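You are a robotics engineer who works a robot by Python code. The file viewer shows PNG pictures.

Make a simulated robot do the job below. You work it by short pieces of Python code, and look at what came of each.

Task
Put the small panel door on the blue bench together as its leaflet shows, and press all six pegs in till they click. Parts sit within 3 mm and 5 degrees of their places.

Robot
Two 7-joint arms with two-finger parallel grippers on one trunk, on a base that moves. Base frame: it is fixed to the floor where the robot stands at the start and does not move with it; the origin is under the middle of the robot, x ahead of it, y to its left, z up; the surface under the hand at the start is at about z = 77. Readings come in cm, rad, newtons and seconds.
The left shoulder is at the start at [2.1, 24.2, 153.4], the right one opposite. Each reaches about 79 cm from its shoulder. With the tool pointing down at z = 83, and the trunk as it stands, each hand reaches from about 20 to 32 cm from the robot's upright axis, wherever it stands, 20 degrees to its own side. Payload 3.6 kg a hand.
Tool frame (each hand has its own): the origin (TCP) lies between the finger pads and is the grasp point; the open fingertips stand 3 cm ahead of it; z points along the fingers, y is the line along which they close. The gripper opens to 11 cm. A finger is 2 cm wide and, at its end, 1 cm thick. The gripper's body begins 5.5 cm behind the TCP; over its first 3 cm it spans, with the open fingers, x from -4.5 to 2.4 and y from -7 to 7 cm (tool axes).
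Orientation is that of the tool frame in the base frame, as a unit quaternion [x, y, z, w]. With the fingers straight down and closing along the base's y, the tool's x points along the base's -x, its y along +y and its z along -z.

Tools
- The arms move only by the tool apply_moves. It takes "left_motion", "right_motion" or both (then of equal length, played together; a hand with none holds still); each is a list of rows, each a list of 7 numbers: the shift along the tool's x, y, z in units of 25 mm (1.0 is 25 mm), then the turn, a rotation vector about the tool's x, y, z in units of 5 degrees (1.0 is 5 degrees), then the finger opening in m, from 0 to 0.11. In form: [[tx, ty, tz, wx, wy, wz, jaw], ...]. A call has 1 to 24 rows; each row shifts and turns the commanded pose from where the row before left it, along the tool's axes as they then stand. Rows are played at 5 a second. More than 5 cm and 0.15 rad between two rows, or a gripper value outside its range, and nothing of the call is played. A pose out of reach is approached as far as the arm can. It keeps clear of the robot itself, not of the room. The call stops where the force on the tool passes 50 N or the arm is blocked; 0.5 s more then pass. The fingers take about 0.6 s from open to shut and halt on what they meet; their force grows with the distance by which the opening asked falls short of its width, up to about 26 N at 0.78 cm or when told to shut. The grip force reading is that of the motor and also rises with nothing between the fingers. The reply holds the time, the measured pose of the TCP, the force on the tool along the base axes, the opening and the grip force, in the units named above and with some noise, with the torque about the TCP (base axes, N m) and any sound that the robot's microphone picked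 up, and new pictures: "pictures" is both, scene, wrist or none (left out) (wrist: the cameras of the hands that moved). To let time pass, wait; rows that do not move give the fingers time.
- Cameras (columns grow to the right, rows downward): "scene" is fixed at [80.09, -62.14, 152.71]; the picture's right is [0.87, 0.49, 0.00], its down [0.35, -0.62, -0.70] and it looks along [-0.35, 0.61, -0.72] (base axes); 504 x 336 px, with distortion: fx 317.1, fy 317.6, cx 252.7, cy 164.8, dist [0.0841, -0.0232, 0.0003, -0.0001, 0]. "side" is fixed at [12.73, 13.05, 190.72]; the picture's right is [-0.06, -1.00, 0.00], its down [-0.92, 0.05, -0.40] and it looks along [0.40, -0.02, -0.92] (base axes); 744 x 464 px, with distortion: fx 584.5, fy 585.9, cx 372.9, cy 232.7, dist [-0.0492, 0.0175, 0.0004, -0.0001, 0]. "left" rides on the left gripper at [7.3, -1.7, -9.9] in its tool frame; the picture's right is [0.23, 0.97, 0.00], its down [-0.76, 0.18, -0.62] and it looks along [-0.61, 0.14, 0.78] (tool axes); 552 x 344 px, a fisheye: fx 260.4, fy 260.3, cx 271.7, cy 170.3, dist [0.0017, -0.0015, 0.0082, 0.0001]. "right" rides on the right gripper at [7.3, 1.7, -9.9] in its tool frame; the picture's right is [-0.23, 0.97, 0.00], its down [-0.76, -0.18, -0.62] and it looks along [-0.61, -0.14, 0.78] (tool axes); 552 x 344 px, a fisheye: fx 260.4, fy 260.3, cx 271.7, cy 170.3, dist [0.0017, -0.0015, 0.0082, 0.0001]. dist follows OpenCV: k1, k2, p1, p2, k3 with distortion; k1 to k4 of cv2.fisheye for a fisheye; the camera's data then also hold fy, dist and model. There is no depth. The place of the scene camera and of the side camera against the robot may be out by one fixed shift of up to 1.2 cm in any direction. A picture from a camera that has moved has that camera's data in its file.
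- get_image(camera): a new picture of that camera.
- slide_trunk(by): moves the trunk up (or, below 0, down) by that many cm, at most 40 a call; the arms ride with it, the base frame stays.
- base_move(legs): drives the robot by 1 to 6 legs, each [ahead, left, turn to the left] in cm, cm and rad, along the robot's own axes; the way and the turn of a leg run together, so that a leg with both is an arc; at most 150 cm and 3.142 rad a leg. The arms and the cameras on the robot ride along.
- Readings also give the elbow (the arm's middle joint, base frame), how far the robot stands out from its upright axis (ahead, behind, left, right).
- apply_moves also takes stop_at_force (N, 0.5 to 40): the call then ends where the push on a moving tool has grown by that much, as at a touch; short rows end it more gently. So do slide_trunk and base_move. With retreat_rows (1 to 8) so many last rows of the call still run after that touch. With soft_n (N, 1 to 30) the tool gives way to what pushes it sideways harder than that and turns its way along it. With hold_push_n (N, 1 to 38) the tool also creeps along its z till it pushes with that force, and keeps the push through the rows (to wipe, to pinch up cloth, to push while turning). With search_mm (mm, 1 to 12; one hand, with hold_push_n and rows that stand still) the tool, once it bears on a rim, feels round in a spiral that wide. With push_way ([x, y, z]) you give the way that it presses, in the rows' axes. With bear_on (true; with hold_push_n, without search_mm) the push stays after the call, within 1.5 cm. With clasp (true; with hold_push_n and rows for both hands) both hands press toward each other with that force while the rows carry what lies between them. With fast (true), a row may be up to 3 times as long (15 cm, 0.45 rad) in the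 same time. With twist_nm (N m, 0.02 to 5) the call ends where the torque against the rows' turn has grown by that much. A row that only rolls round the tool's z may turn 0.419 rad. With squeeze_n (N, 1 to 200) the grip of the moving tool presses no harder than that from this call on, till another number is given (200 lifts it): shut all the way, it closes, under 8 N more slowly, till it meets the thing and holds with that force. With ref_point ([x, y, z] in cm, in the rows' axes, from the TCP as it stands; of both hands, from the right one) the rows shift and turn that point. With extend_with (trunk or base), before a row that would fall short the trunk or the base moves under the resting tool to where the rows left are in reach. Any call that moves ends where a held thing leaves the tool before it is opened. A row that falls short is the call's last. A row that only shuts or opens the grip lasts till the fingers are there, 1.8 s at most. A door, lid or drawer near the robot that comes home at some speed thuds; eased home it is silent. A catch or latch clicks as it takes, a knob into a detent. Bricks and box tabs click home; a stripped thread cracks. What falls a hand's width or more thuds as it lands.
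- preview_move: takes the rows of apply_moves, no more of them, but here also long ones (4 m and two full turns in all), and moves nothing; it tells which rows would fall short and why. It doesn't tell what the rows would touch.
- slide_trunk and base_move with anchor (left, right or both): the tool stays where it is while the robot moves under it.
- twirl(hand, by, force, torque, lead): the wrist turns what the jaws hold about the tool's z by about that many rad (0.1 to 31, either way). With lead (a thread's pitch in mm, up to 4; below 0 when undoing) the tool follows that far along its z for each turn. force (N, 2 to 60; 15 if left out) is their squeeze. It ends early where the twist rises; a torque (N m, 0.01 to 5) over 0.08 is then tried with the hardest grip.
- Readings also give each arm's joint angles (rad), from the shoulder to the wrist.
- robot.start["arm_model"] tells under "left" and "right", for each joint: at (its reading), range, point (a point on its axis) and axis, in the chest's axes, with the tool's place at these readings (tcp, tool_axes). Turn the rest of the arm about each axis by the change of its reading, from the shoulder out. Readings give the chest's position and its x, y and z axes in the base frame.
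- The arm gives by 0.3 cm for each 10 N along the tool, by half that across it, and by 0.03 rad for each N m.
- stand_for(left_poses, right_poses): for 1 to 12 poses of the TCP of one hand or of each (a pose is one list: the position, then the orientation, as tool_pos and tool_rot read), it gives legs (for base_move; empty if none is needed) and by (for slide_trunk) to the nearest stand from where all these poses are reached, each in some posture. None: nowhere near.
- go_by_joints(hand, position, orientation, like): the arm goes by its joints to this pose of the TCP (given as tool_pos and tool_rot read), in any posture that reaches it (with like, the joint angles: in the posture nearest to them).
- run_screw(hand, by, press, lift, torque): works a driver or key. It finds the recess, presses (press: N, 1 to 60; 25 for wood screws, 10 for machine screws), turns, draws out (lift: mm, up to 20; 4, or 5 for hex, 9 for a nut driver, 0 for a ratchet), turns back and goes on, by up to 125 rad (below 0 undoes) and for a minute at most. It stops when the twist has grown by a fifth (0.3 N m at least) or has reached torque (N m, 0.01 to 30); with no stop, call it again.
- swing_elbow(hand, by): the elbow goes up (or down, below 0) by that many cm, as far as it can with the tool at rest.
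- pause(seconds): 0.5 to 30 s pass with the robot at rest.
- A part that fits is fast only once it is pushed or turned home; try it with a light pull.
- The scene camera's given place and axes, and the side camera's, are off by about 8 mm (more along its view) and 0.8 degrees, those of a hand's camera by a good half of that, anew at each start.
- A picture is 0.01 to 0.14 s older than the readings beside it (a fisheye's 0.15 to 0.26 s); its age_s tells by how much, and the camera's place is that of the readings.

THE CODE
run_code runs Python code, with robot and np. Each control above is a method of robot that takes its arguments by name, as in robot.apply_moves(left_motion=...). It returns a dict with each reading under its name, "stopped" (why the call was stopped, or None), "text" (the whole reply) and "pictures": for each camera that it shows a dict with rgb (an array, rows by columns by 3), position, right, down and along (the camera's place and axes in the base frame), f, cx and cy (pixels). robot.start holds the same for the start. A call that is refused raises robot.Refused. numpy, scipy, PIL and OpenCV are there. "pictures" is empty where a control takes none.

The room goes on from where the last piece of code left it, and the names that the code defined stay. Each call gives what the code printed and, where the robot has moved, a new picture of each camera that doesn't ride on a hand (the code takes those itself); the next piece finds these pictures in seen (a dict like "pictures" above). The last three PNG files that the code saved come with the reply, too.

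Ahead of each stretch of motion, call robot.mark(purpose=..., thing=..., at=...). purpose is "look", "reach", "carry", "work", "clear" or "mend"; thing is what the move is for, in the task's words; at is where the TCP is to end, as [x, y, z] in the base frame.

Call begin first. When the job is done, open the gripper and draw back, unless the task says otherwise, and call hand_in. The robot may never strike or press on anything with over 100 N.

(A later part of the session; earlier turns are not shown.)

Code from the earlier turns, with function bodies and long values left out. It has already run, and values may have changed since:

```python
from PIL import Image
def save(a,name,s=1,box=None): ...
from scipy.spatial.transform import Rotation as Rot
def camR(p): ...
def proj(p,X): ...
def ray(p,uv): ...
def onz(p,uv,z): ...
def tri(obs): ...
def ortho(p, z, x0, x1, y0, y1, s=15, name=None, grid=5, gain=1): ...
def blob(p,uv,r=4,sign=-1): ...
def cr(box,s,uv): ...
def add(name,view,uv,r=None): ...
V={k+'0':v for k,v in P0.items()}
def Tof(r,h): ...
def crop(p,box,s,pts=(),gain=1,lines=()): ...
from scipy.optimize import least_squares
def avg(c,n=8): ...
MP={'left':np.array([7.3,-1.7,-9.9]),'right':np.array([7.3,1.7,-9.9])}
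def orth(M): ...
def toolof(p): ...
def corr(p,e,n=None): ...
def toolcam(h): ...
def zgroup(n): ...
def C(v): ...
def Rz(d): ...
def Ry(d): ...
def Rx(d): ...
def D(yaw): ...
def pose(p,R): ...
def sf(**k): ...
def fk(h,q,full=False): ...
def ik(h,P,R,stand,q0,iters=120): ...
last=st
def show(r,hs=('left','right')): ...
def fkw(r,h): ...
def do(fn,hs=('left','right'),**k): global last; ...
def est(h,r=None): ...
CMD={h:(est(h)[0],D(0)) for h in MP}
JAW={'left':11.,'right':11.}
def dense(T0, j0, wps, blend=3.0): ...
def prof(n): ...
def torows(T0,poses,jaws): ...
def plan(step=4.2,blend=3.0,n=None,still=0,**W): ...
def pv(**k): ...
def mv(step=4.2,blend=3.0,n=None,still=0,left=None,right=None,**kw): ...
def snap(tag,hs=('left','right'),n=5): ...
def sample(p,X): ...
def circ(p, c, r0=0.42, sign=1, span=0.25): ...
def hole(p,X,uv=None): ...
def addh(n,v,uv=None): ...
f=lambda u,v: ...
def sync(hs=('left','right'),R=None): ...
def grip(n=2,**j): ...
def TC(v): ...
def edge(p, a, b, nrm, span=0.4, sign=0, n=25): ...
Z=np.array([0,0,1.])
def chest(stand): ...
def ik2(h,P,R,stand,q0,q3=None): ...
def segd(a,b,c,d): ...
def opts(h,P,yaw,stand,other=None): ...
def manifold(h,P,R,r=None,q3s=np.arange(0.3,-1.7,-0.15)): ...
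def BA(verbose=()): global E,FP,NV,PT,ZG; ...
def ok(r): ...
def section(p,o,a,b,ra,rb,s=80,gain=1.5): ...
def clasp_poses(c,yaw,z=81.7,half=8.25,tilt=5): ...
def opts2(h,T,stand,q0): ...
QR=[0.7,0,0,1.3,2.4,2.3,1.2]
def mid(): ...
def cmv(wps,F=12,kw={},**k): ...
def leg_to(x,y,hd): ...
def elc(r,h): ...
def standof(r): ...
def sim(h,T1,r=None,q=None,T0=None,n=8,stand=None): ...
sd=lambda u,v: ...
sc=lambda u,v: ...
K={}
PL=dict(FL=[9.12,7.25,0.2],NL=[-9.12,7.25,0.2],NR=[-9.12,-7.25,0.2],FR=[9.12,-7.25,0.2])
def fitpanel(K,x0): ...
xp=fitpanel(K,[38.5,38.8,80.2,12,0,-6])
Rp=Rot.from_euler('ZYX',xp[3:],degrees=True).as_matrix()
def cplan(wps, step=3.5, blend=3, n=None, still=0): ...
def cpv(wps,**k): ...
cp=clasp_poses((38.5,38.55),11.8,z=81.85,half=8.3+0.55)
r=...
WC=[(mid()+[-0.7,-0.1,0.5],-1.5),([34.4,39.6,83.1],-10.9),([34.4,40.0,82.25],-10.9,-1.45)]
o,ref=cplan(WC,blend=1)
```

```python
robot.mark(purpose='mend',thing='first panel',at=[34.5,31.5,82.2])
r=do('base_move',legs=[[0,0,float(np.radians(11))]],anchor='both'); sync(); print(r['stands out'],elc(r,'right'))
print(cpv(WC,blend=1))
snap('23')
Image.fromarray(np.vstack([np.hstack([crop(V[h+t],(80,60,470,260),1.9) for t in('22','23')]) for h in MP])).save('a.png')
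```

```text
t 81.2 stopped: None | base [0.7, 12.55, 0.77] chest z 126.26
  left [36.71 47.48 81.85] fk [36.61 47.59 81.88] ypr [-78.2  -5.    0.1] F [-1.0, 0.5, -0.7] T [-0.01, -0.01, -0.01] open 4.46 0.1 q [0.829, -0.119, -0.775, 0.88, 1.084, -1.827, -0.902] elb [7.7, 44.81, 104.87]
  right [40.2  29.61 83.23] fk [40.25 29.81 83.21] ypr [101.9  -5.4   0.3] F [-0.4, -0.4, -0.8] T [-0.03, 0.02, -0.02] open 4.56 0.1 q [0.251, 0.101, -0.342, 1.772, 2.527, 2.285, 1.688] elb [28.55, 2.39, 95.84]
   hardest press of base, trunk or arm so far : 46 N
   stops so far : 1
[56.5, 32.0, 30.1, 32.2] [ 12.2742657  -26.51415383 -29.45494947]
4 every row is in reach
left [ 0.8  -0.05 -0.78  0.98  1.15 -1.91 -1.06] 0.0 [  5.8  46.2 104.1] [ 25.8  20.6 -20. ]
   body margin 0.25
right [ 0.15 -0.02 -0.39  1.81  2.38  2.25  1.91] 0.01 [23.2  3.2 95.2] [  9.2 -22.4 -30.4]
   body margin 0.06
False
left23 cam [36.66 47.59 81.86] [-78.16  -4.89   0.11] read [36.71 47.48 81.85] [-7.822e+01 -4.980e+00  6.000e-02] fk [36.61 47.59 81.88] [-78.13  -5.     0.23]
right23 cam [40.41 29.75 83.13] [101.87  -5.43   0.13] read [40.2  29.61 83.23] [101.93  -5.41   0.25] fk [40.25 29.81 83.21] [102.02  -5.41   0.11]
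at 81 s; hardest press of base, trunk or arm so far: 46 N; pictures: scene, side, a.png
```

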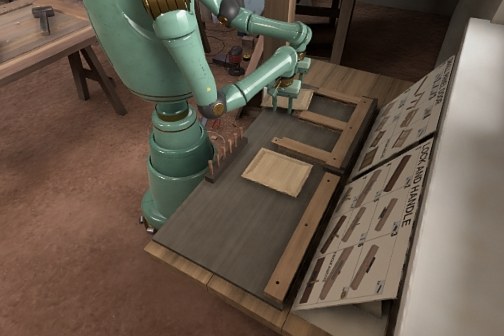

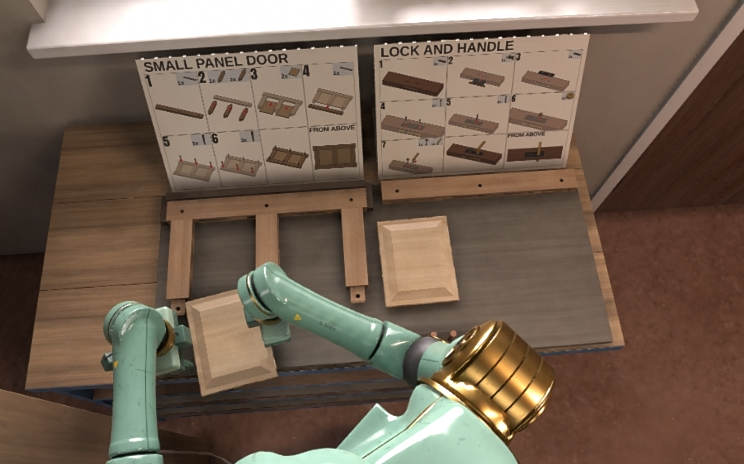

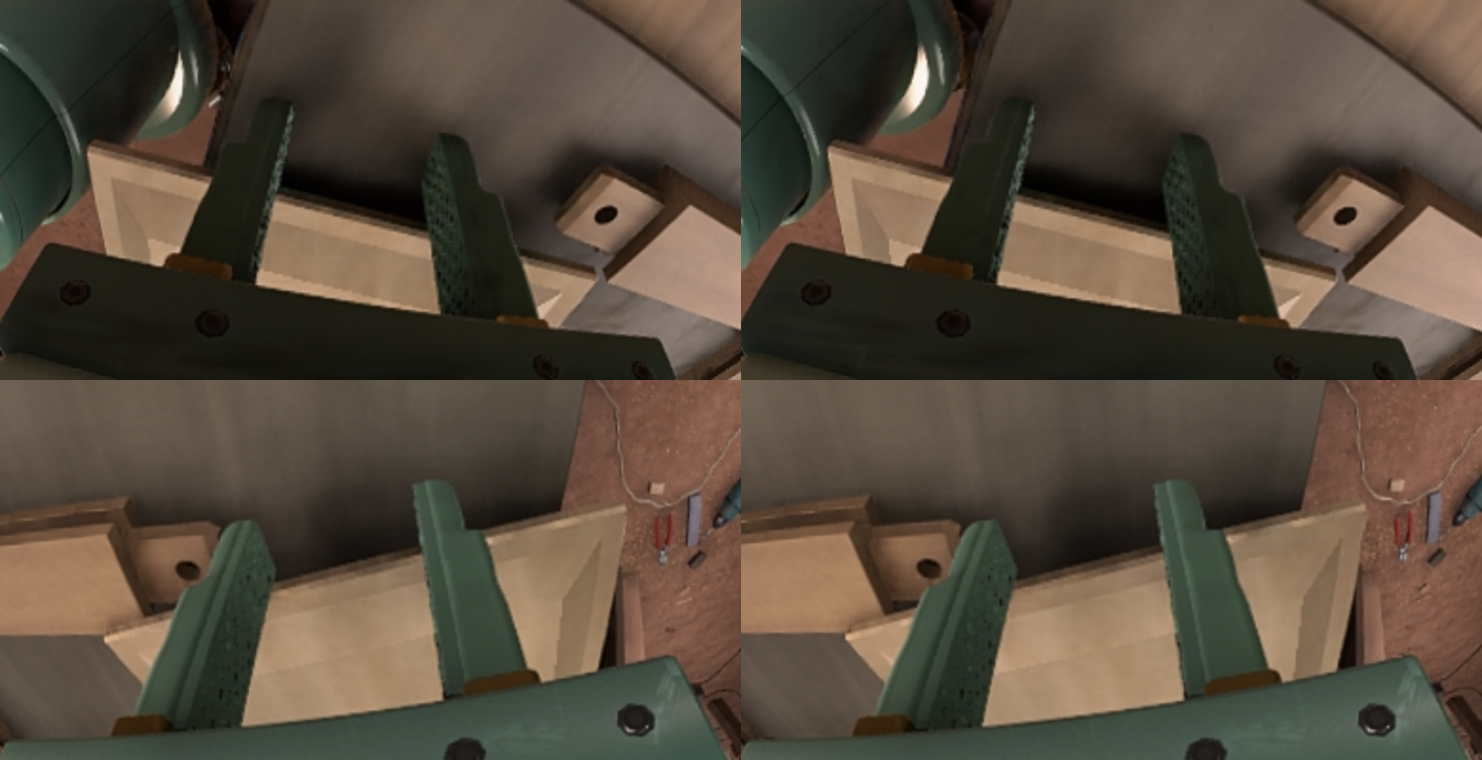

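```python
r=do('swing_elbow',hs=('right',),hand='right',by=0.8); print(elc(r,'right'))
r=cmv([(mid()+Rz(11.8)@[0,-0.35,0],0)],n=2,still=4,F=10); print(elc(r,'right'))
snap('24')
Image.fromarray(np.vstack([np.hstack([crop(V[h+t],(80,60,470,260),1.9) for t in('18','24')]) for h in MP])).save('a.png')
WC=[(mid()+[-0.7,-0.1,0.45],-1.5),([34.5,39.6,83.0],-11),([34.5,39.95,82.15],-11,-1.45)]
print(cpv(WC,blend=1))
```

```text
t 81.8 stopped: None | base [0.7, 12.55, 0.768] chest z 126.33
  right [40.24 29.59 83.22] fk [40.41 29.64 83.27] ypr [101.9  -5.5   0.2] F [0.3, 0.4, 0.0] T [-0.01, -0.01, -0.01] open 4.56 0.0 q [0.278, 0.168, -0.41, 1.772, 2.621, 2.253, 1.787] elb [30.15, 1.64, 96.06]
   hardest press of base, trunk or arm so far : 46 N
   stops so far : 1
[ 12.92178871 -27.97668977 -29.22979996]
t 83.2 stopped: None | base [0.7, 12.55, 0.768] chest z 126.32
  left [36.77 46.46 81.87] fk [36.77 46.58 81.93] ypr [-78.5  -4.2   0.1] F [-1.8, 9.7, -0.7] T [0.21, 0.02, -0.22] open 4.46 0.5 q [0.819, -0.131, -0.785, 0.894, 1.07, -1.841, -0.878] elb [8.04, 44.08, 104.7]
  right [40.38 30.01 83.1 ] fk [40.38 30.01 83.19] ypr [ 1.021e+02 -4.800e+00  1.000e-01] F [1.4, -9.2, 0.1] T [-0.25, -0.04, 0.21] open 4.56 0.5 q [0.29, 0.159, -0.417, 1.754, 2.609, 2.258, 1.782] elb [30.73, 1.87, 96.42]
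   left_mean force : [-1.83, 8.62, -0.52]
   right_mean force : [1.91, -8.64, 0.06]
   left joints allow a turn about the tool's z of : [2.094, -2.443]
   right joints allow a turn about the tool's z of : [1.047, -5.061]
   hardest press of base, trunk or arm so far : 46 N
   stops so far : 1
mid [38.57 38.32 82.47] wanted [38.54 38.3  82.53] span 17.02 yaw 12.39 dz -1.22
[ 13.47270642 -28.2447408  -28.82221017]
left24 cam [36.69 46.8  81.79] [-7.833e+01 -4.100e+00  2.000e-02] read [36.77 46.46 81.87] [-7.847e+01 -4.240e+00  6.000e-02] fk [36.77 46.58 81.93] [-7.845e+01 -4.230e+00  6.000e-02]
right24 cam [40.4  30.07 82.96] [ 1.0217e+02 -4.8300e+00  2.0000e-02] read [40.38 30.01 83.1 ] [ 1.021e+02 -4.820e+00  6.000e-02] fk [40.38 30.01 83.19] [ 1.0212e+02 -4.8000e+00 -2.0000e-02]
4 every row is in reach
left [ 0.79 -0.05 -0.78  0.99  1.15 -1.91 -1.04] 0.0 [  5.7  45.9 103.9] [ 25.5  20.5 -20.3]
   body margin 0.24
right [ 0.19  0.03 -0.45  1.78  2.47  2.22  2.01] 0.01 [25.2  2.9 95.4] [ 10.5 -23.9 -30.1]
   body margin 0.13
True
at 83 s; hardest press of base, trunk or arm so far: 46 N; pictures: scene, side, a.png
```

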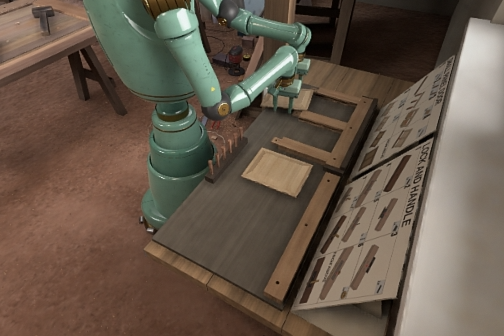

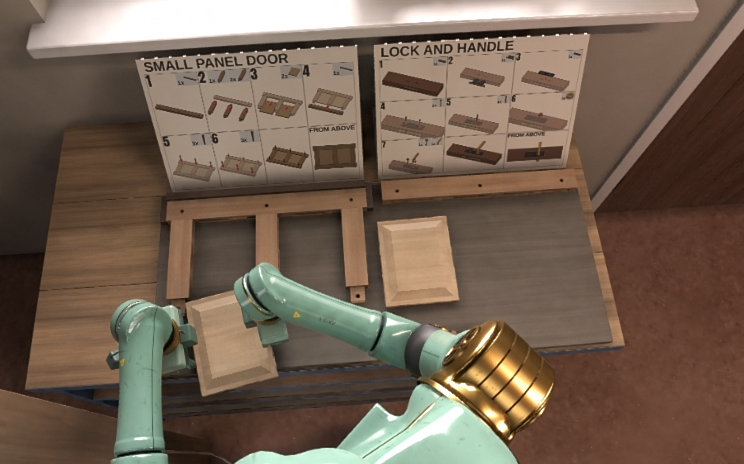

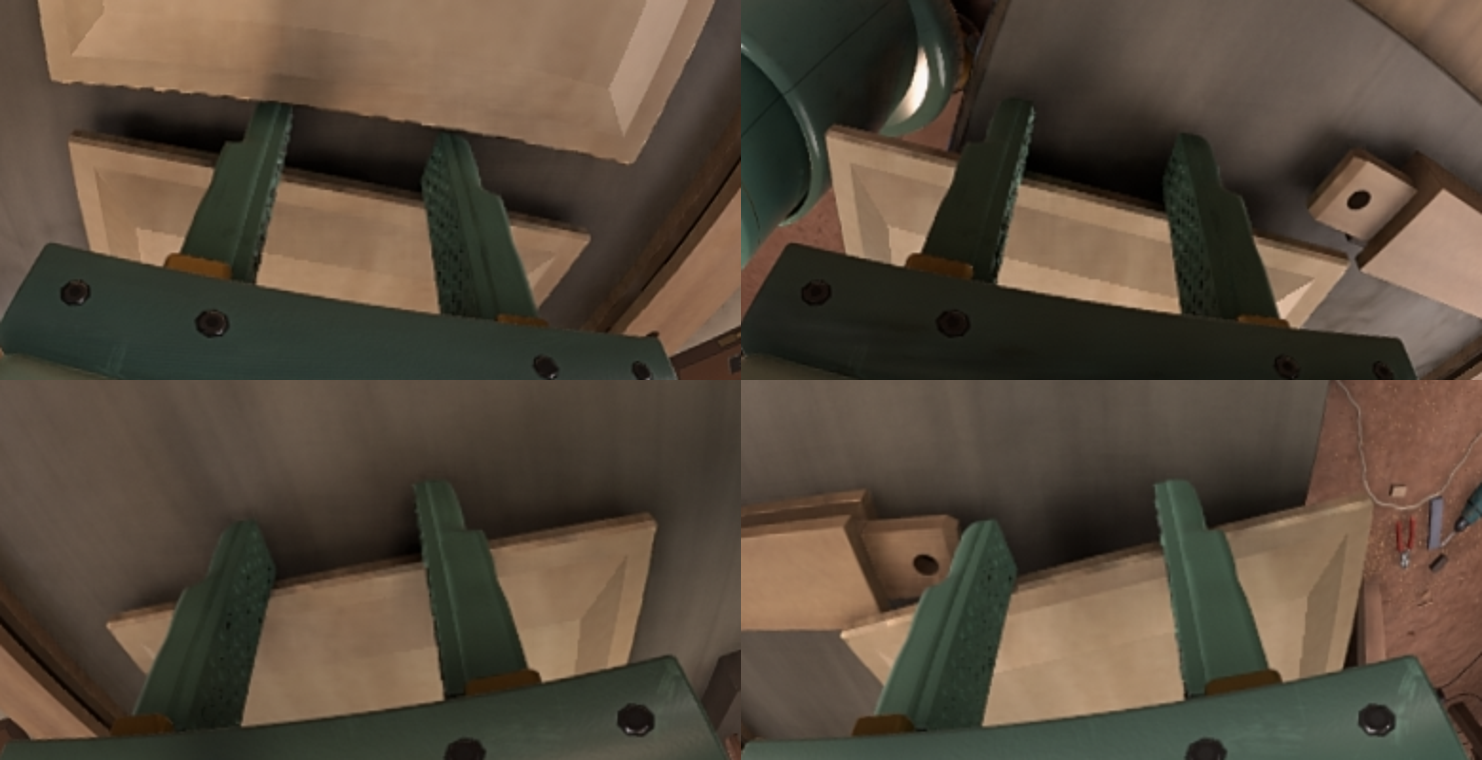

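```python
WC=[(mid()+[-0.7,-0.1,0.45],-1.5),([34.5,39.65,82.9],-11),([34.5,40.0,82.05],-11,-1.3)]
r=cmv(WC,blend=1,n=10,still=2,F=11); print(elc(r,'right'))
def look(tag,x0=24,x1=52,yl=(41,54),yr=(26,39),z=80.0):
    snap(tag); V['side'+tag]=avg('side')
    Image.fromarray(np.vstack([crop(V[h+tag],(0,0,552,260),2.6) for h in MP])).save('a.png')
    Image.fromarray(np.hstack([ortho(C('left'+tag),z,x0,x1,*yl,50,None,grid=1,gain=1.2),ortho(C('right'+tag),z,x0,x1,*yr,50,None,grid=1,gain=1.2)])).save('b.png')
look('25')
```

```text
t 85.8 stopped: None | base [0.7, 12.54, 0.768] chest z 126.37
  left [34.27 48.14 82.32] fk [34.34 48.17 82.46] ypr [-88.6  -4.5   0.2] F [-1.1, 8.8, 3.3] T [0.11, -0.08, 0.2] open 4.42 0.3 q [0.782, -0.044, -0.78, 1.025, 1.143, -1.93, -1.014] elb [5.73, 45.93, 103.7]
  right [34.62 31.14 82.81] fk [34.59 31.22 82.86] ypr [90.4 -5.4  0.8] F [1.8, -18.9, 20.9] T [-0.24, 0.54, -0.08] open 4.57 0.2 q [0.195, 0.026, -0.449, 1.805, 2.435, 2.276, 1.988] elb [25.57, 2.87, 95.09]
   left_mean force : [-0.14, 9.22, 3.31]
   right_mean force : [2.69, -19.81, 22.41]
   left joints allow a turn about the tool's z of : [1.92, -2.793]
   right joints allow a turn about the tool's z of : [0.349, -5.411]
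   hardest press of base, trunk or arm so far : 46 N
   stops so far : 1
mid [34.46 39.7  82.57] wanted [34.5  40.   82.05] span 17.01 yaw 1.11 dz -0.44
[ 10.78113549 -23.89686914 -30.4428984 ]
left25 cam [34.28 48.3  82.26] [-8.843e+01 -4.450e+00 -6.000e-02] read [34.27 48.14 82.32] [-88.63  -4.46   0.19] fk [34.34 48.17 82.46] [-88.64  -4.36   0.17]
right25 cam [34.67 31.26 82.69] [90.3  -5.31  0.8 ] read [34.62 31.14 82.81] [90.37 -5.35  0.79] fk [34.59 31.22 82.86] [90.21 -5.27  0.79]
at 86 s; hardest press of base, trunk or arm so far: 46 N; pictures: scene, side, a.png, b.png
```

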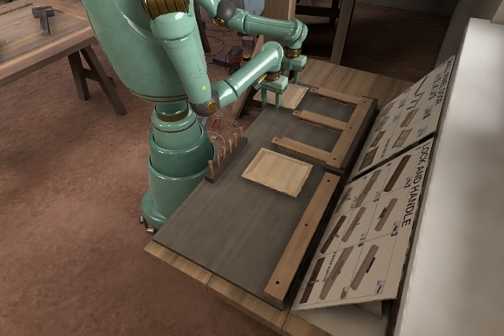

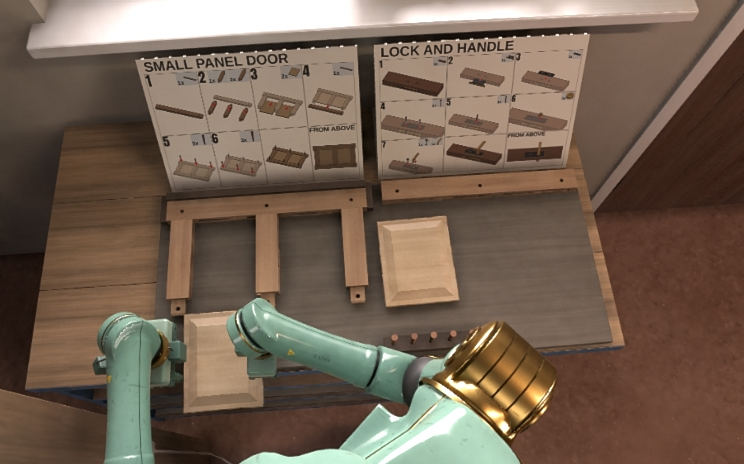

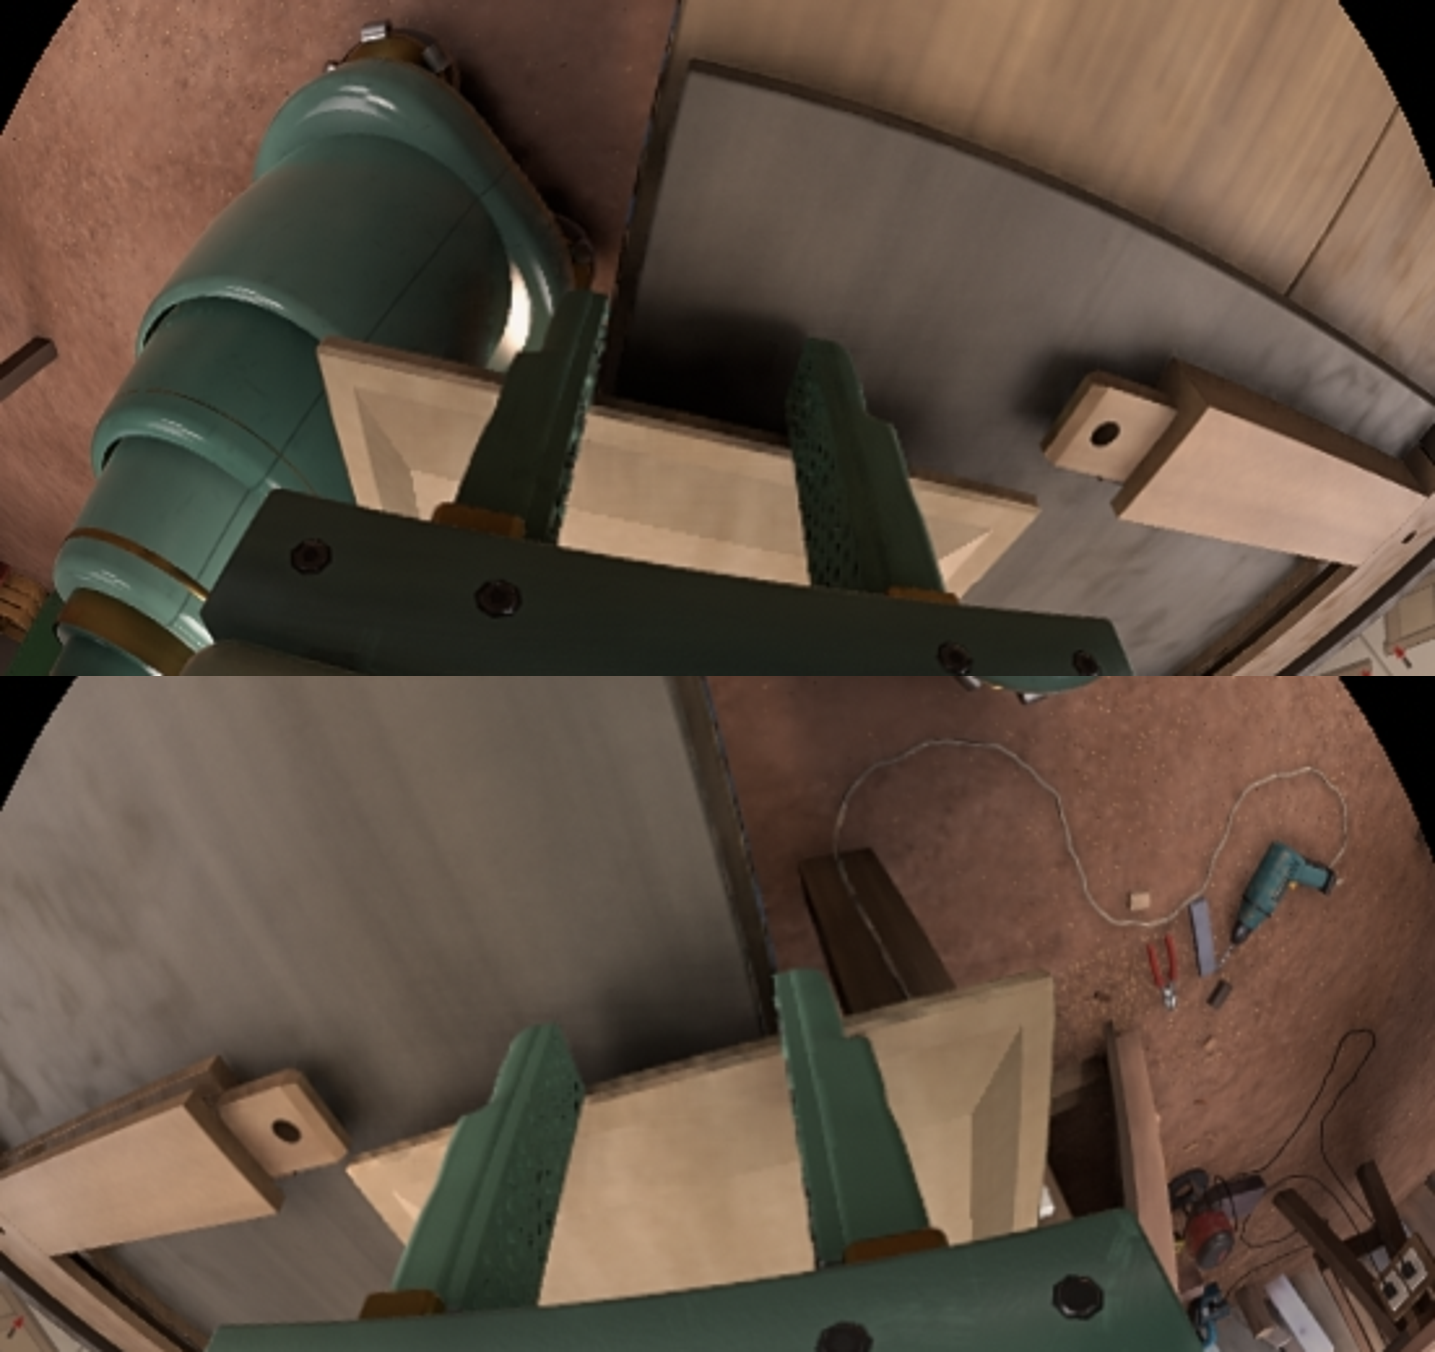

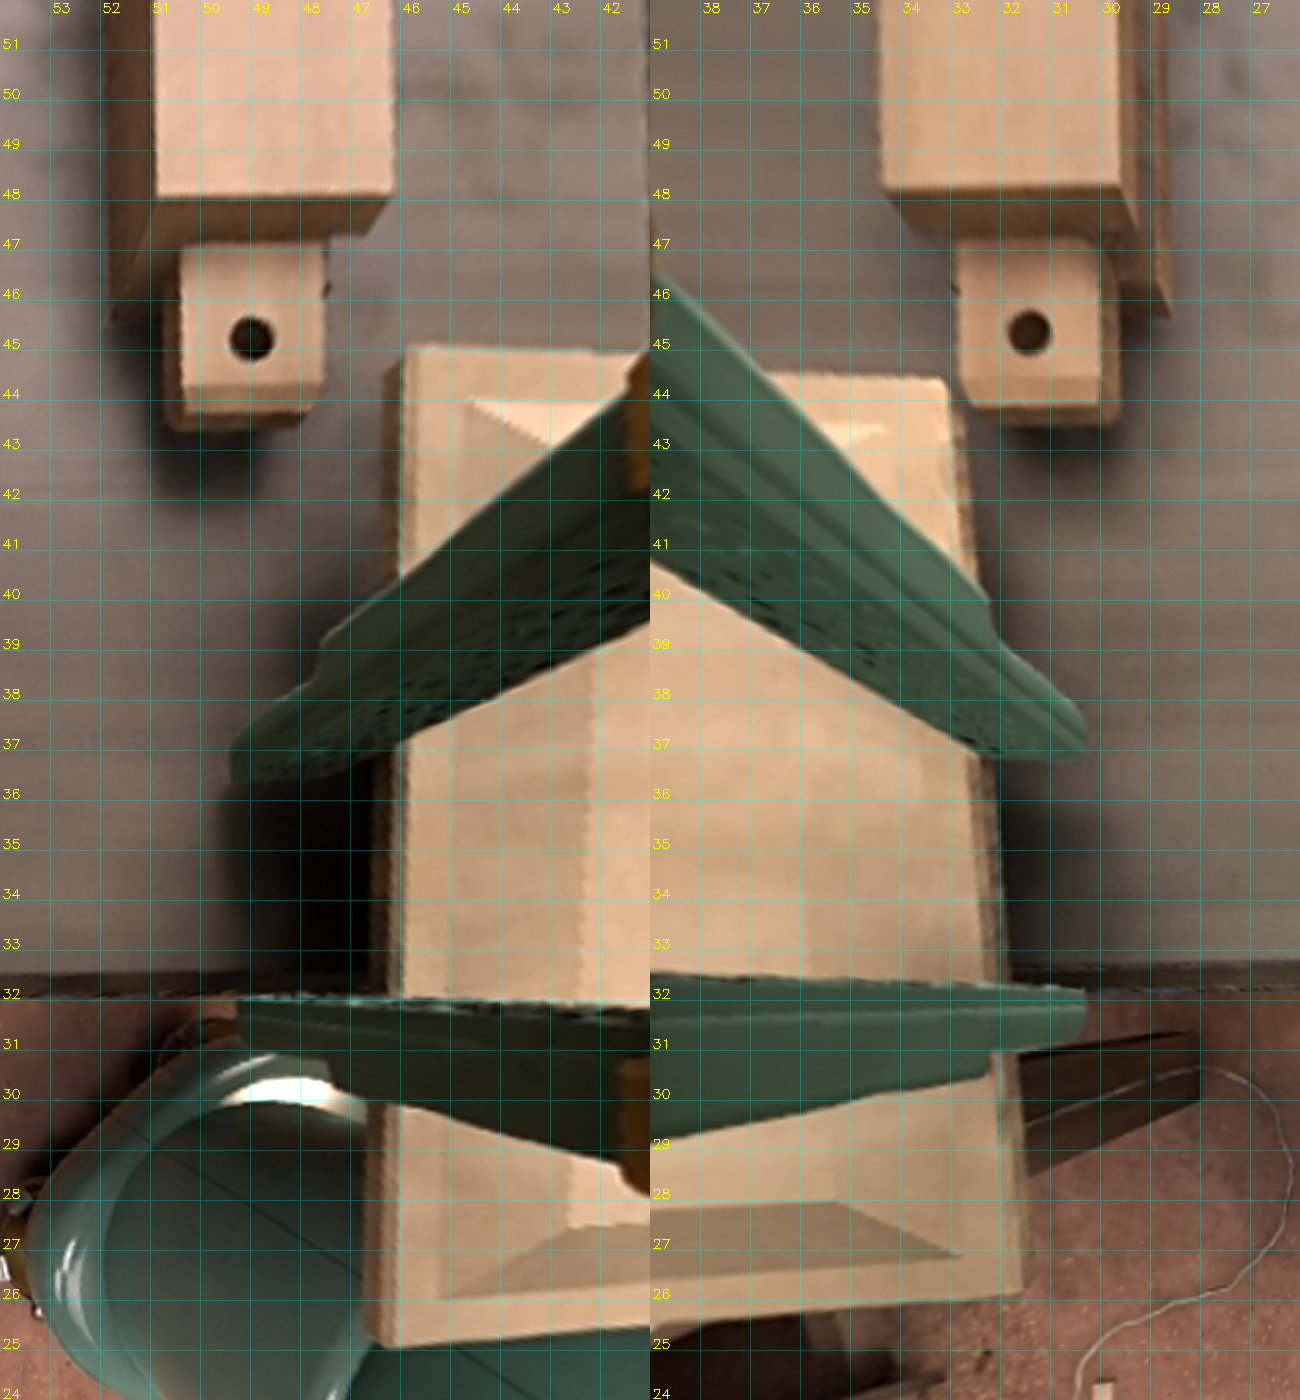

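```python
Image.fromarray(crop(V['side25'],(160,280,300,420),10,gain=1.2)).save('a.png')
Image.fromarray(np.vstack([crop(V['right25'],(120,100,420,210),5,gain=1.3),crop(V['left25'],(110,100,410,210),5,gain=1.5)])).save('b.png')
V['scene25']=avg('scene'); Image.fromarray(crop(V['scene25'],(235,65,335,130),14,gain=1.4)).save('c.png')
K=dict(FL=[(C('left25'),f(1038,505))],NL=[(C('left25'),f(318,347))],NR=[(C('right25'),f(1053,985))],FR=[(C('right25'),f(347,1168))])
xp=fitpanel(K,[34.5,39.8,80.2,1,0,-2])
Rp=Rot.from_euler('ZYX',xp[3:],degrees=True).as_matrix()
for h in MP:
    t,R=V[h+'25']['tool']; print(h,[(Rp.T@(t+R@[-1,sy*2.75,3]-xp[:3])).round(2) for sy in(-1,1)])
```

```text
[34.65 39.74 80.18  1.72 -3.02  4.02] [ 0.7 -0.3 -0.7 -0.5  0.3 -0.4 -0.9 -0.3]
left [array([-2.87,  7.15, -1.06]), array([ 2.62,  7.1 , -1.34])]
right [array([ 2.42, -7.35,  0.11]), array([-3.07, -7.2 ,  0.46])]
at 86 s; hardest press of base, trunk or arm so far: 46 N; pictures: a.png, b.png, c.png
```

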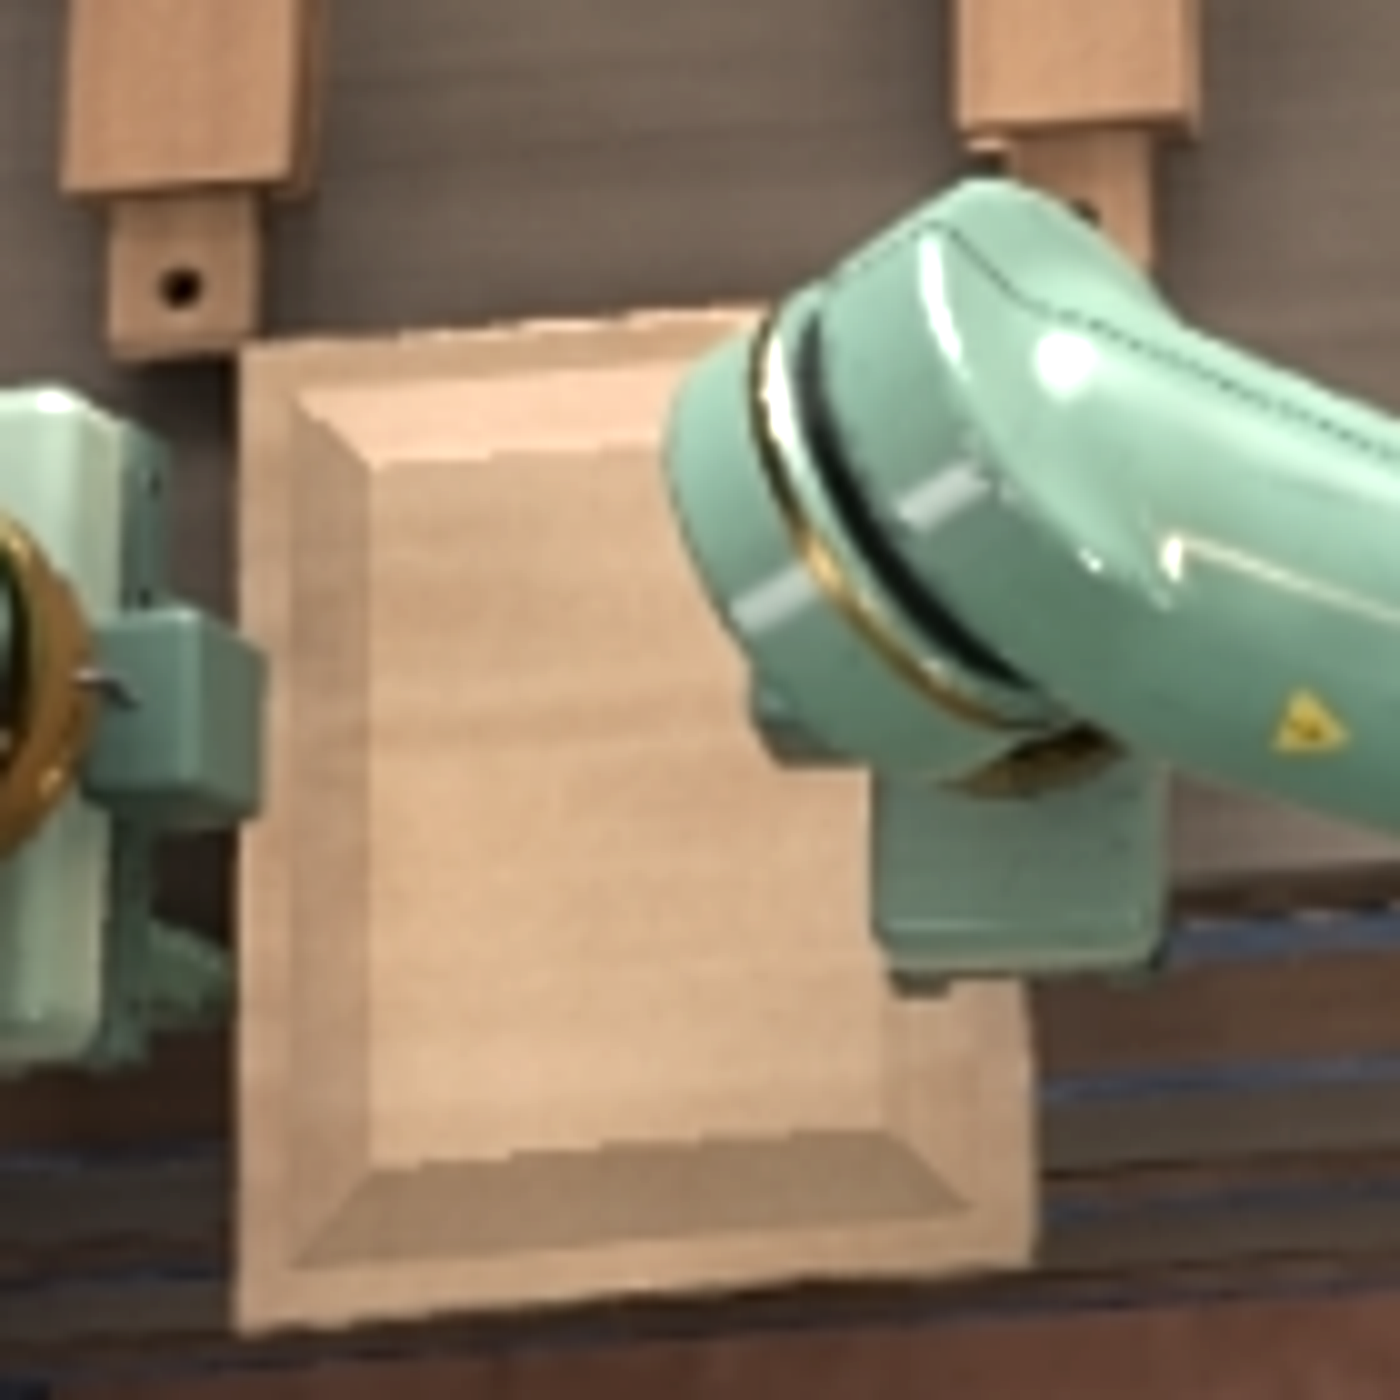

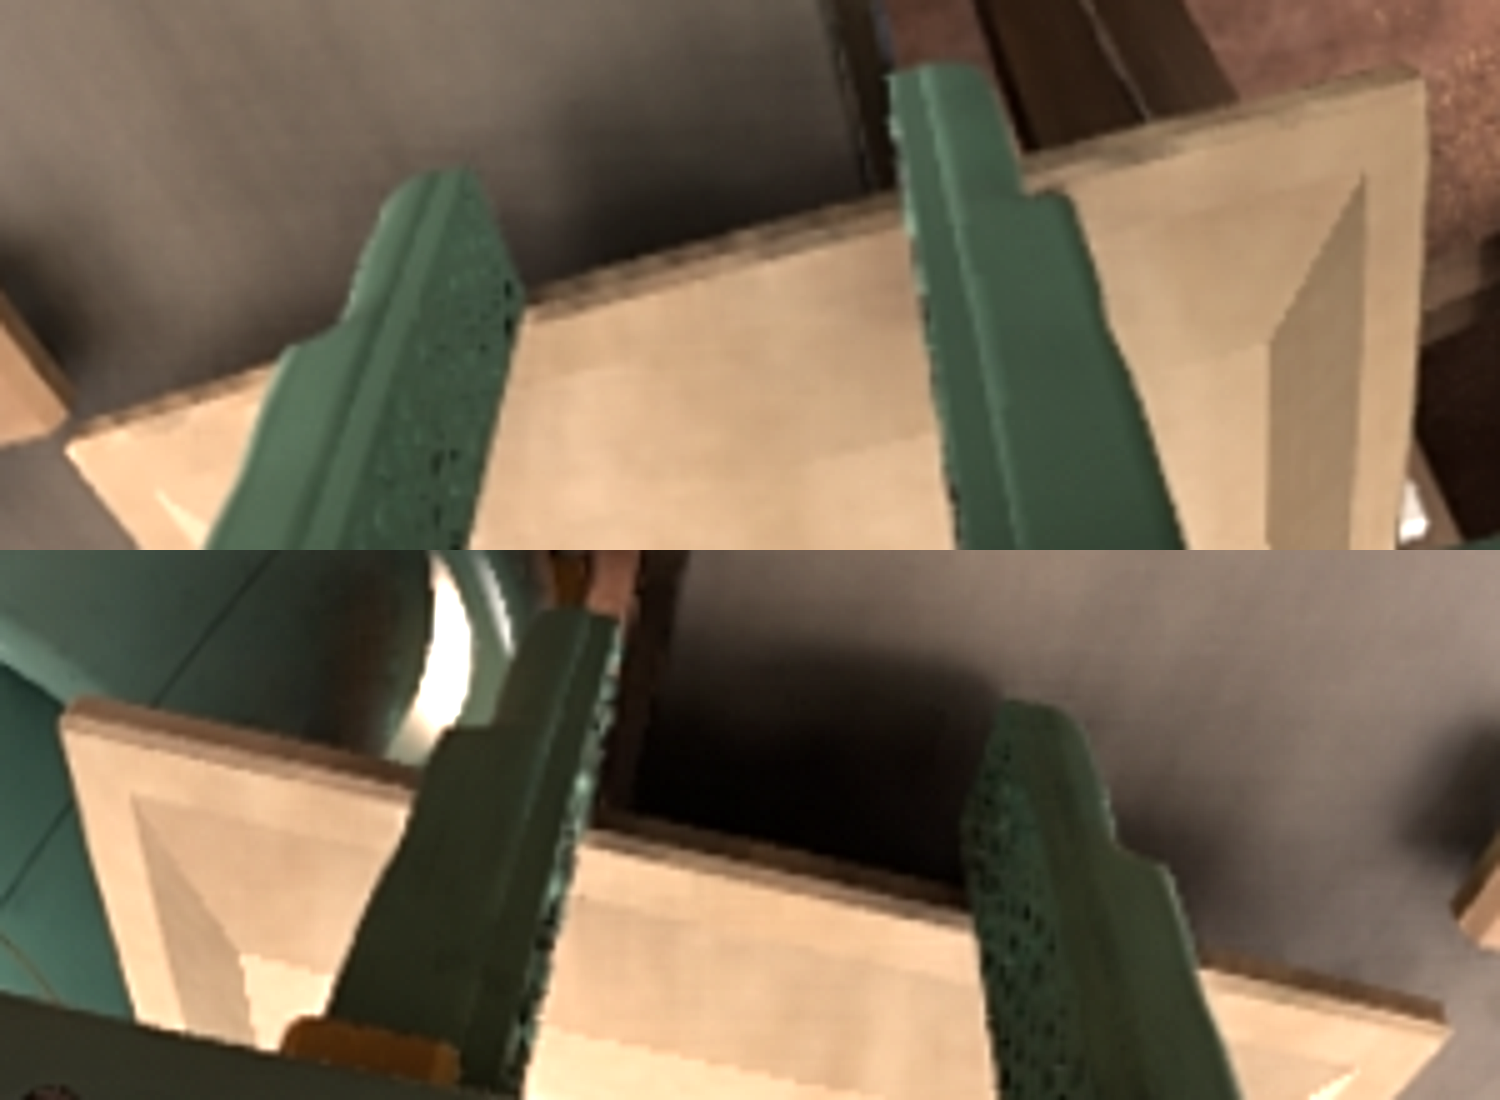

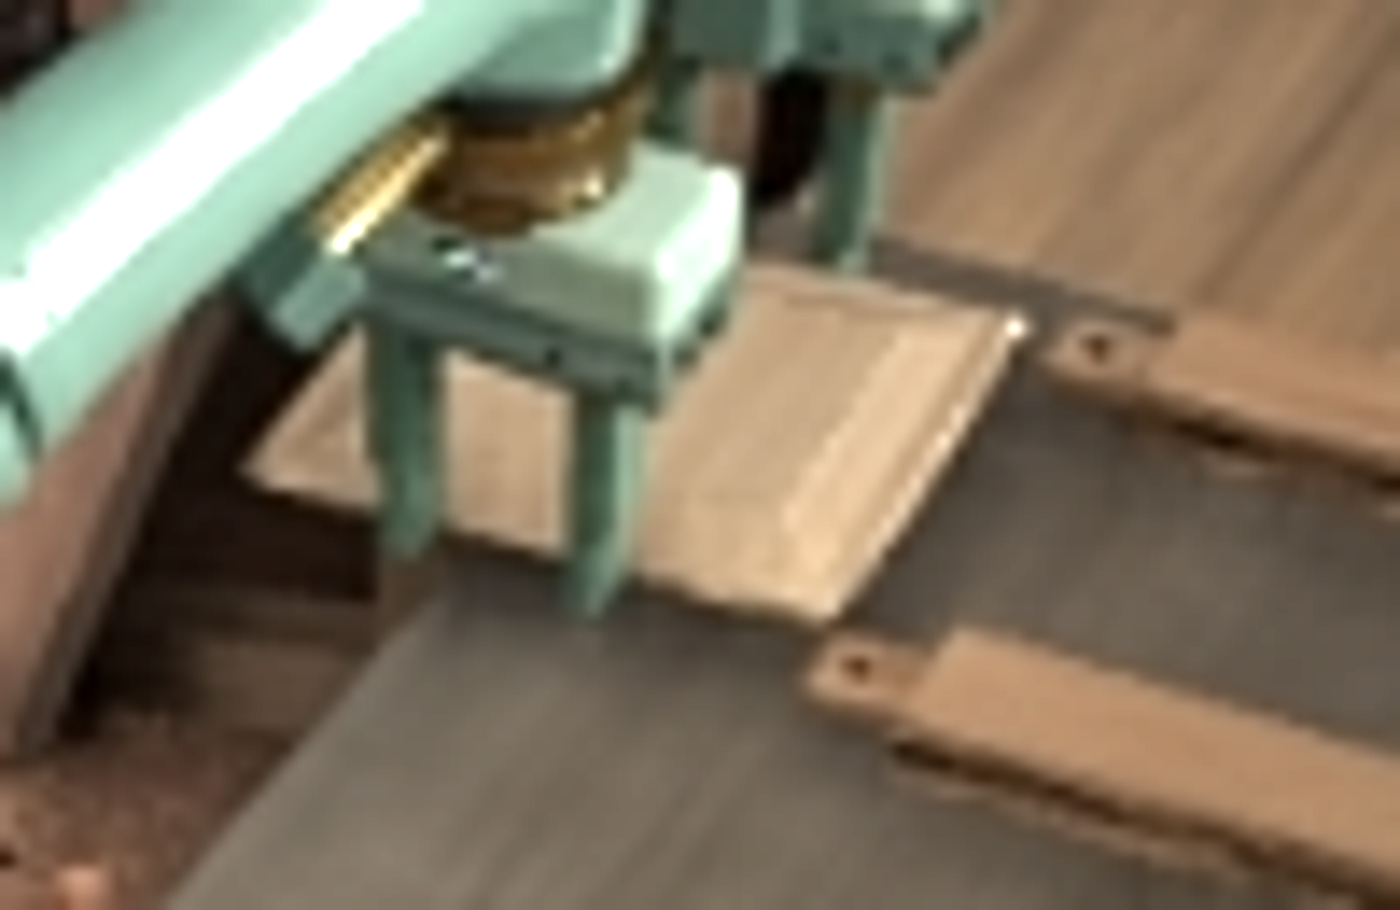

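```python
def rel(n_each,still=2,kw={},**W):
    # W[h]: list of base-frame shifts, each spread over n_each rows
    m={}
    for h,ds in W.items():
        R=CMD[h][1]; rows=[]
        for d,n in zip(ds,n_each): rows+=[[*map(float,R.T@np.array(d,float)/n/2.5),0,0,0,JAW[h]/100]]*n
        m[h+'_motion']=rows+[[0,0,0,0,0,0,JAW[h]/100]]*still
    r=do('apply_moves',hs=tuple(W),**m,**kw); sync(tuple(W)); return r
r=rel([4,4],left=[(0,0,-0.15),(0,0.7,-0.2)],right=[(0,-0.35,0.7),(0,-0.55,-0.05)])
look('26')
```

```text
t 87.9 stopped: None | base [0.7, 12.55, 0.768] chest z 126.26
  left [34.48 48.74 81.86] fk [34.44 48.61 81.87] ypr [-88.9  -4.9  -0.1] F [0.7, 0.2, 0.3] T [-0.02, 0.01, -0.03] open 4.42 0.0 q [0.794, -0.047, -0.778, 0.986, 1.143, -1.906, -1.051] elb [6.33, 46.0, 103.81]
  right [34.52 30.74 82.74] fk [34.65 30.56 82.76] ypr [91.  -5.7  0.1] F [-0.4, 0.3, -0.1] T [-0.01, 0.01, -0.03] open 4.56 0.1 q [0.171, 0.037, -0.447, 1.838, 2.429, 2.267, 1.981] elb [25.31, 2.02, 95.12]
   left_mean force : [-0.09, 0.4, -0.06]
   right_mean force : [-0.18, 0.12, 0.03]
   left joints allow a turn about the tool's z of : [1.92, -2.967]
   right joints allow a turn about the tool's z of : [0.349, -5.411]
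   hardest press of base, trunk or arm so far : 46 N
   stops so far : 1
left26 cam [34.46 48.9  81.86] [-88.99  -5.01  -0.14] read [34.48 48.74 81.86] [-88.94  -4.94  -0.13] fk [34.44 48.61 81.87] [-89.01  -4.92  -0.11]
right26 cam [34.65 30.66 82.68] [ 9.083e+01 -5.590e+00  3.000e-02] read [34.52 30.74 82.74] [90.97 -5.68  0.11] fk [34.65 30.56 82.76] [ 9.077e+01 -5.610e+00 -5.000e-02]
at 88 s; hardest press of base, trunk or arm so far: 46 N; pictures: scene, side, a.png, b.png
```

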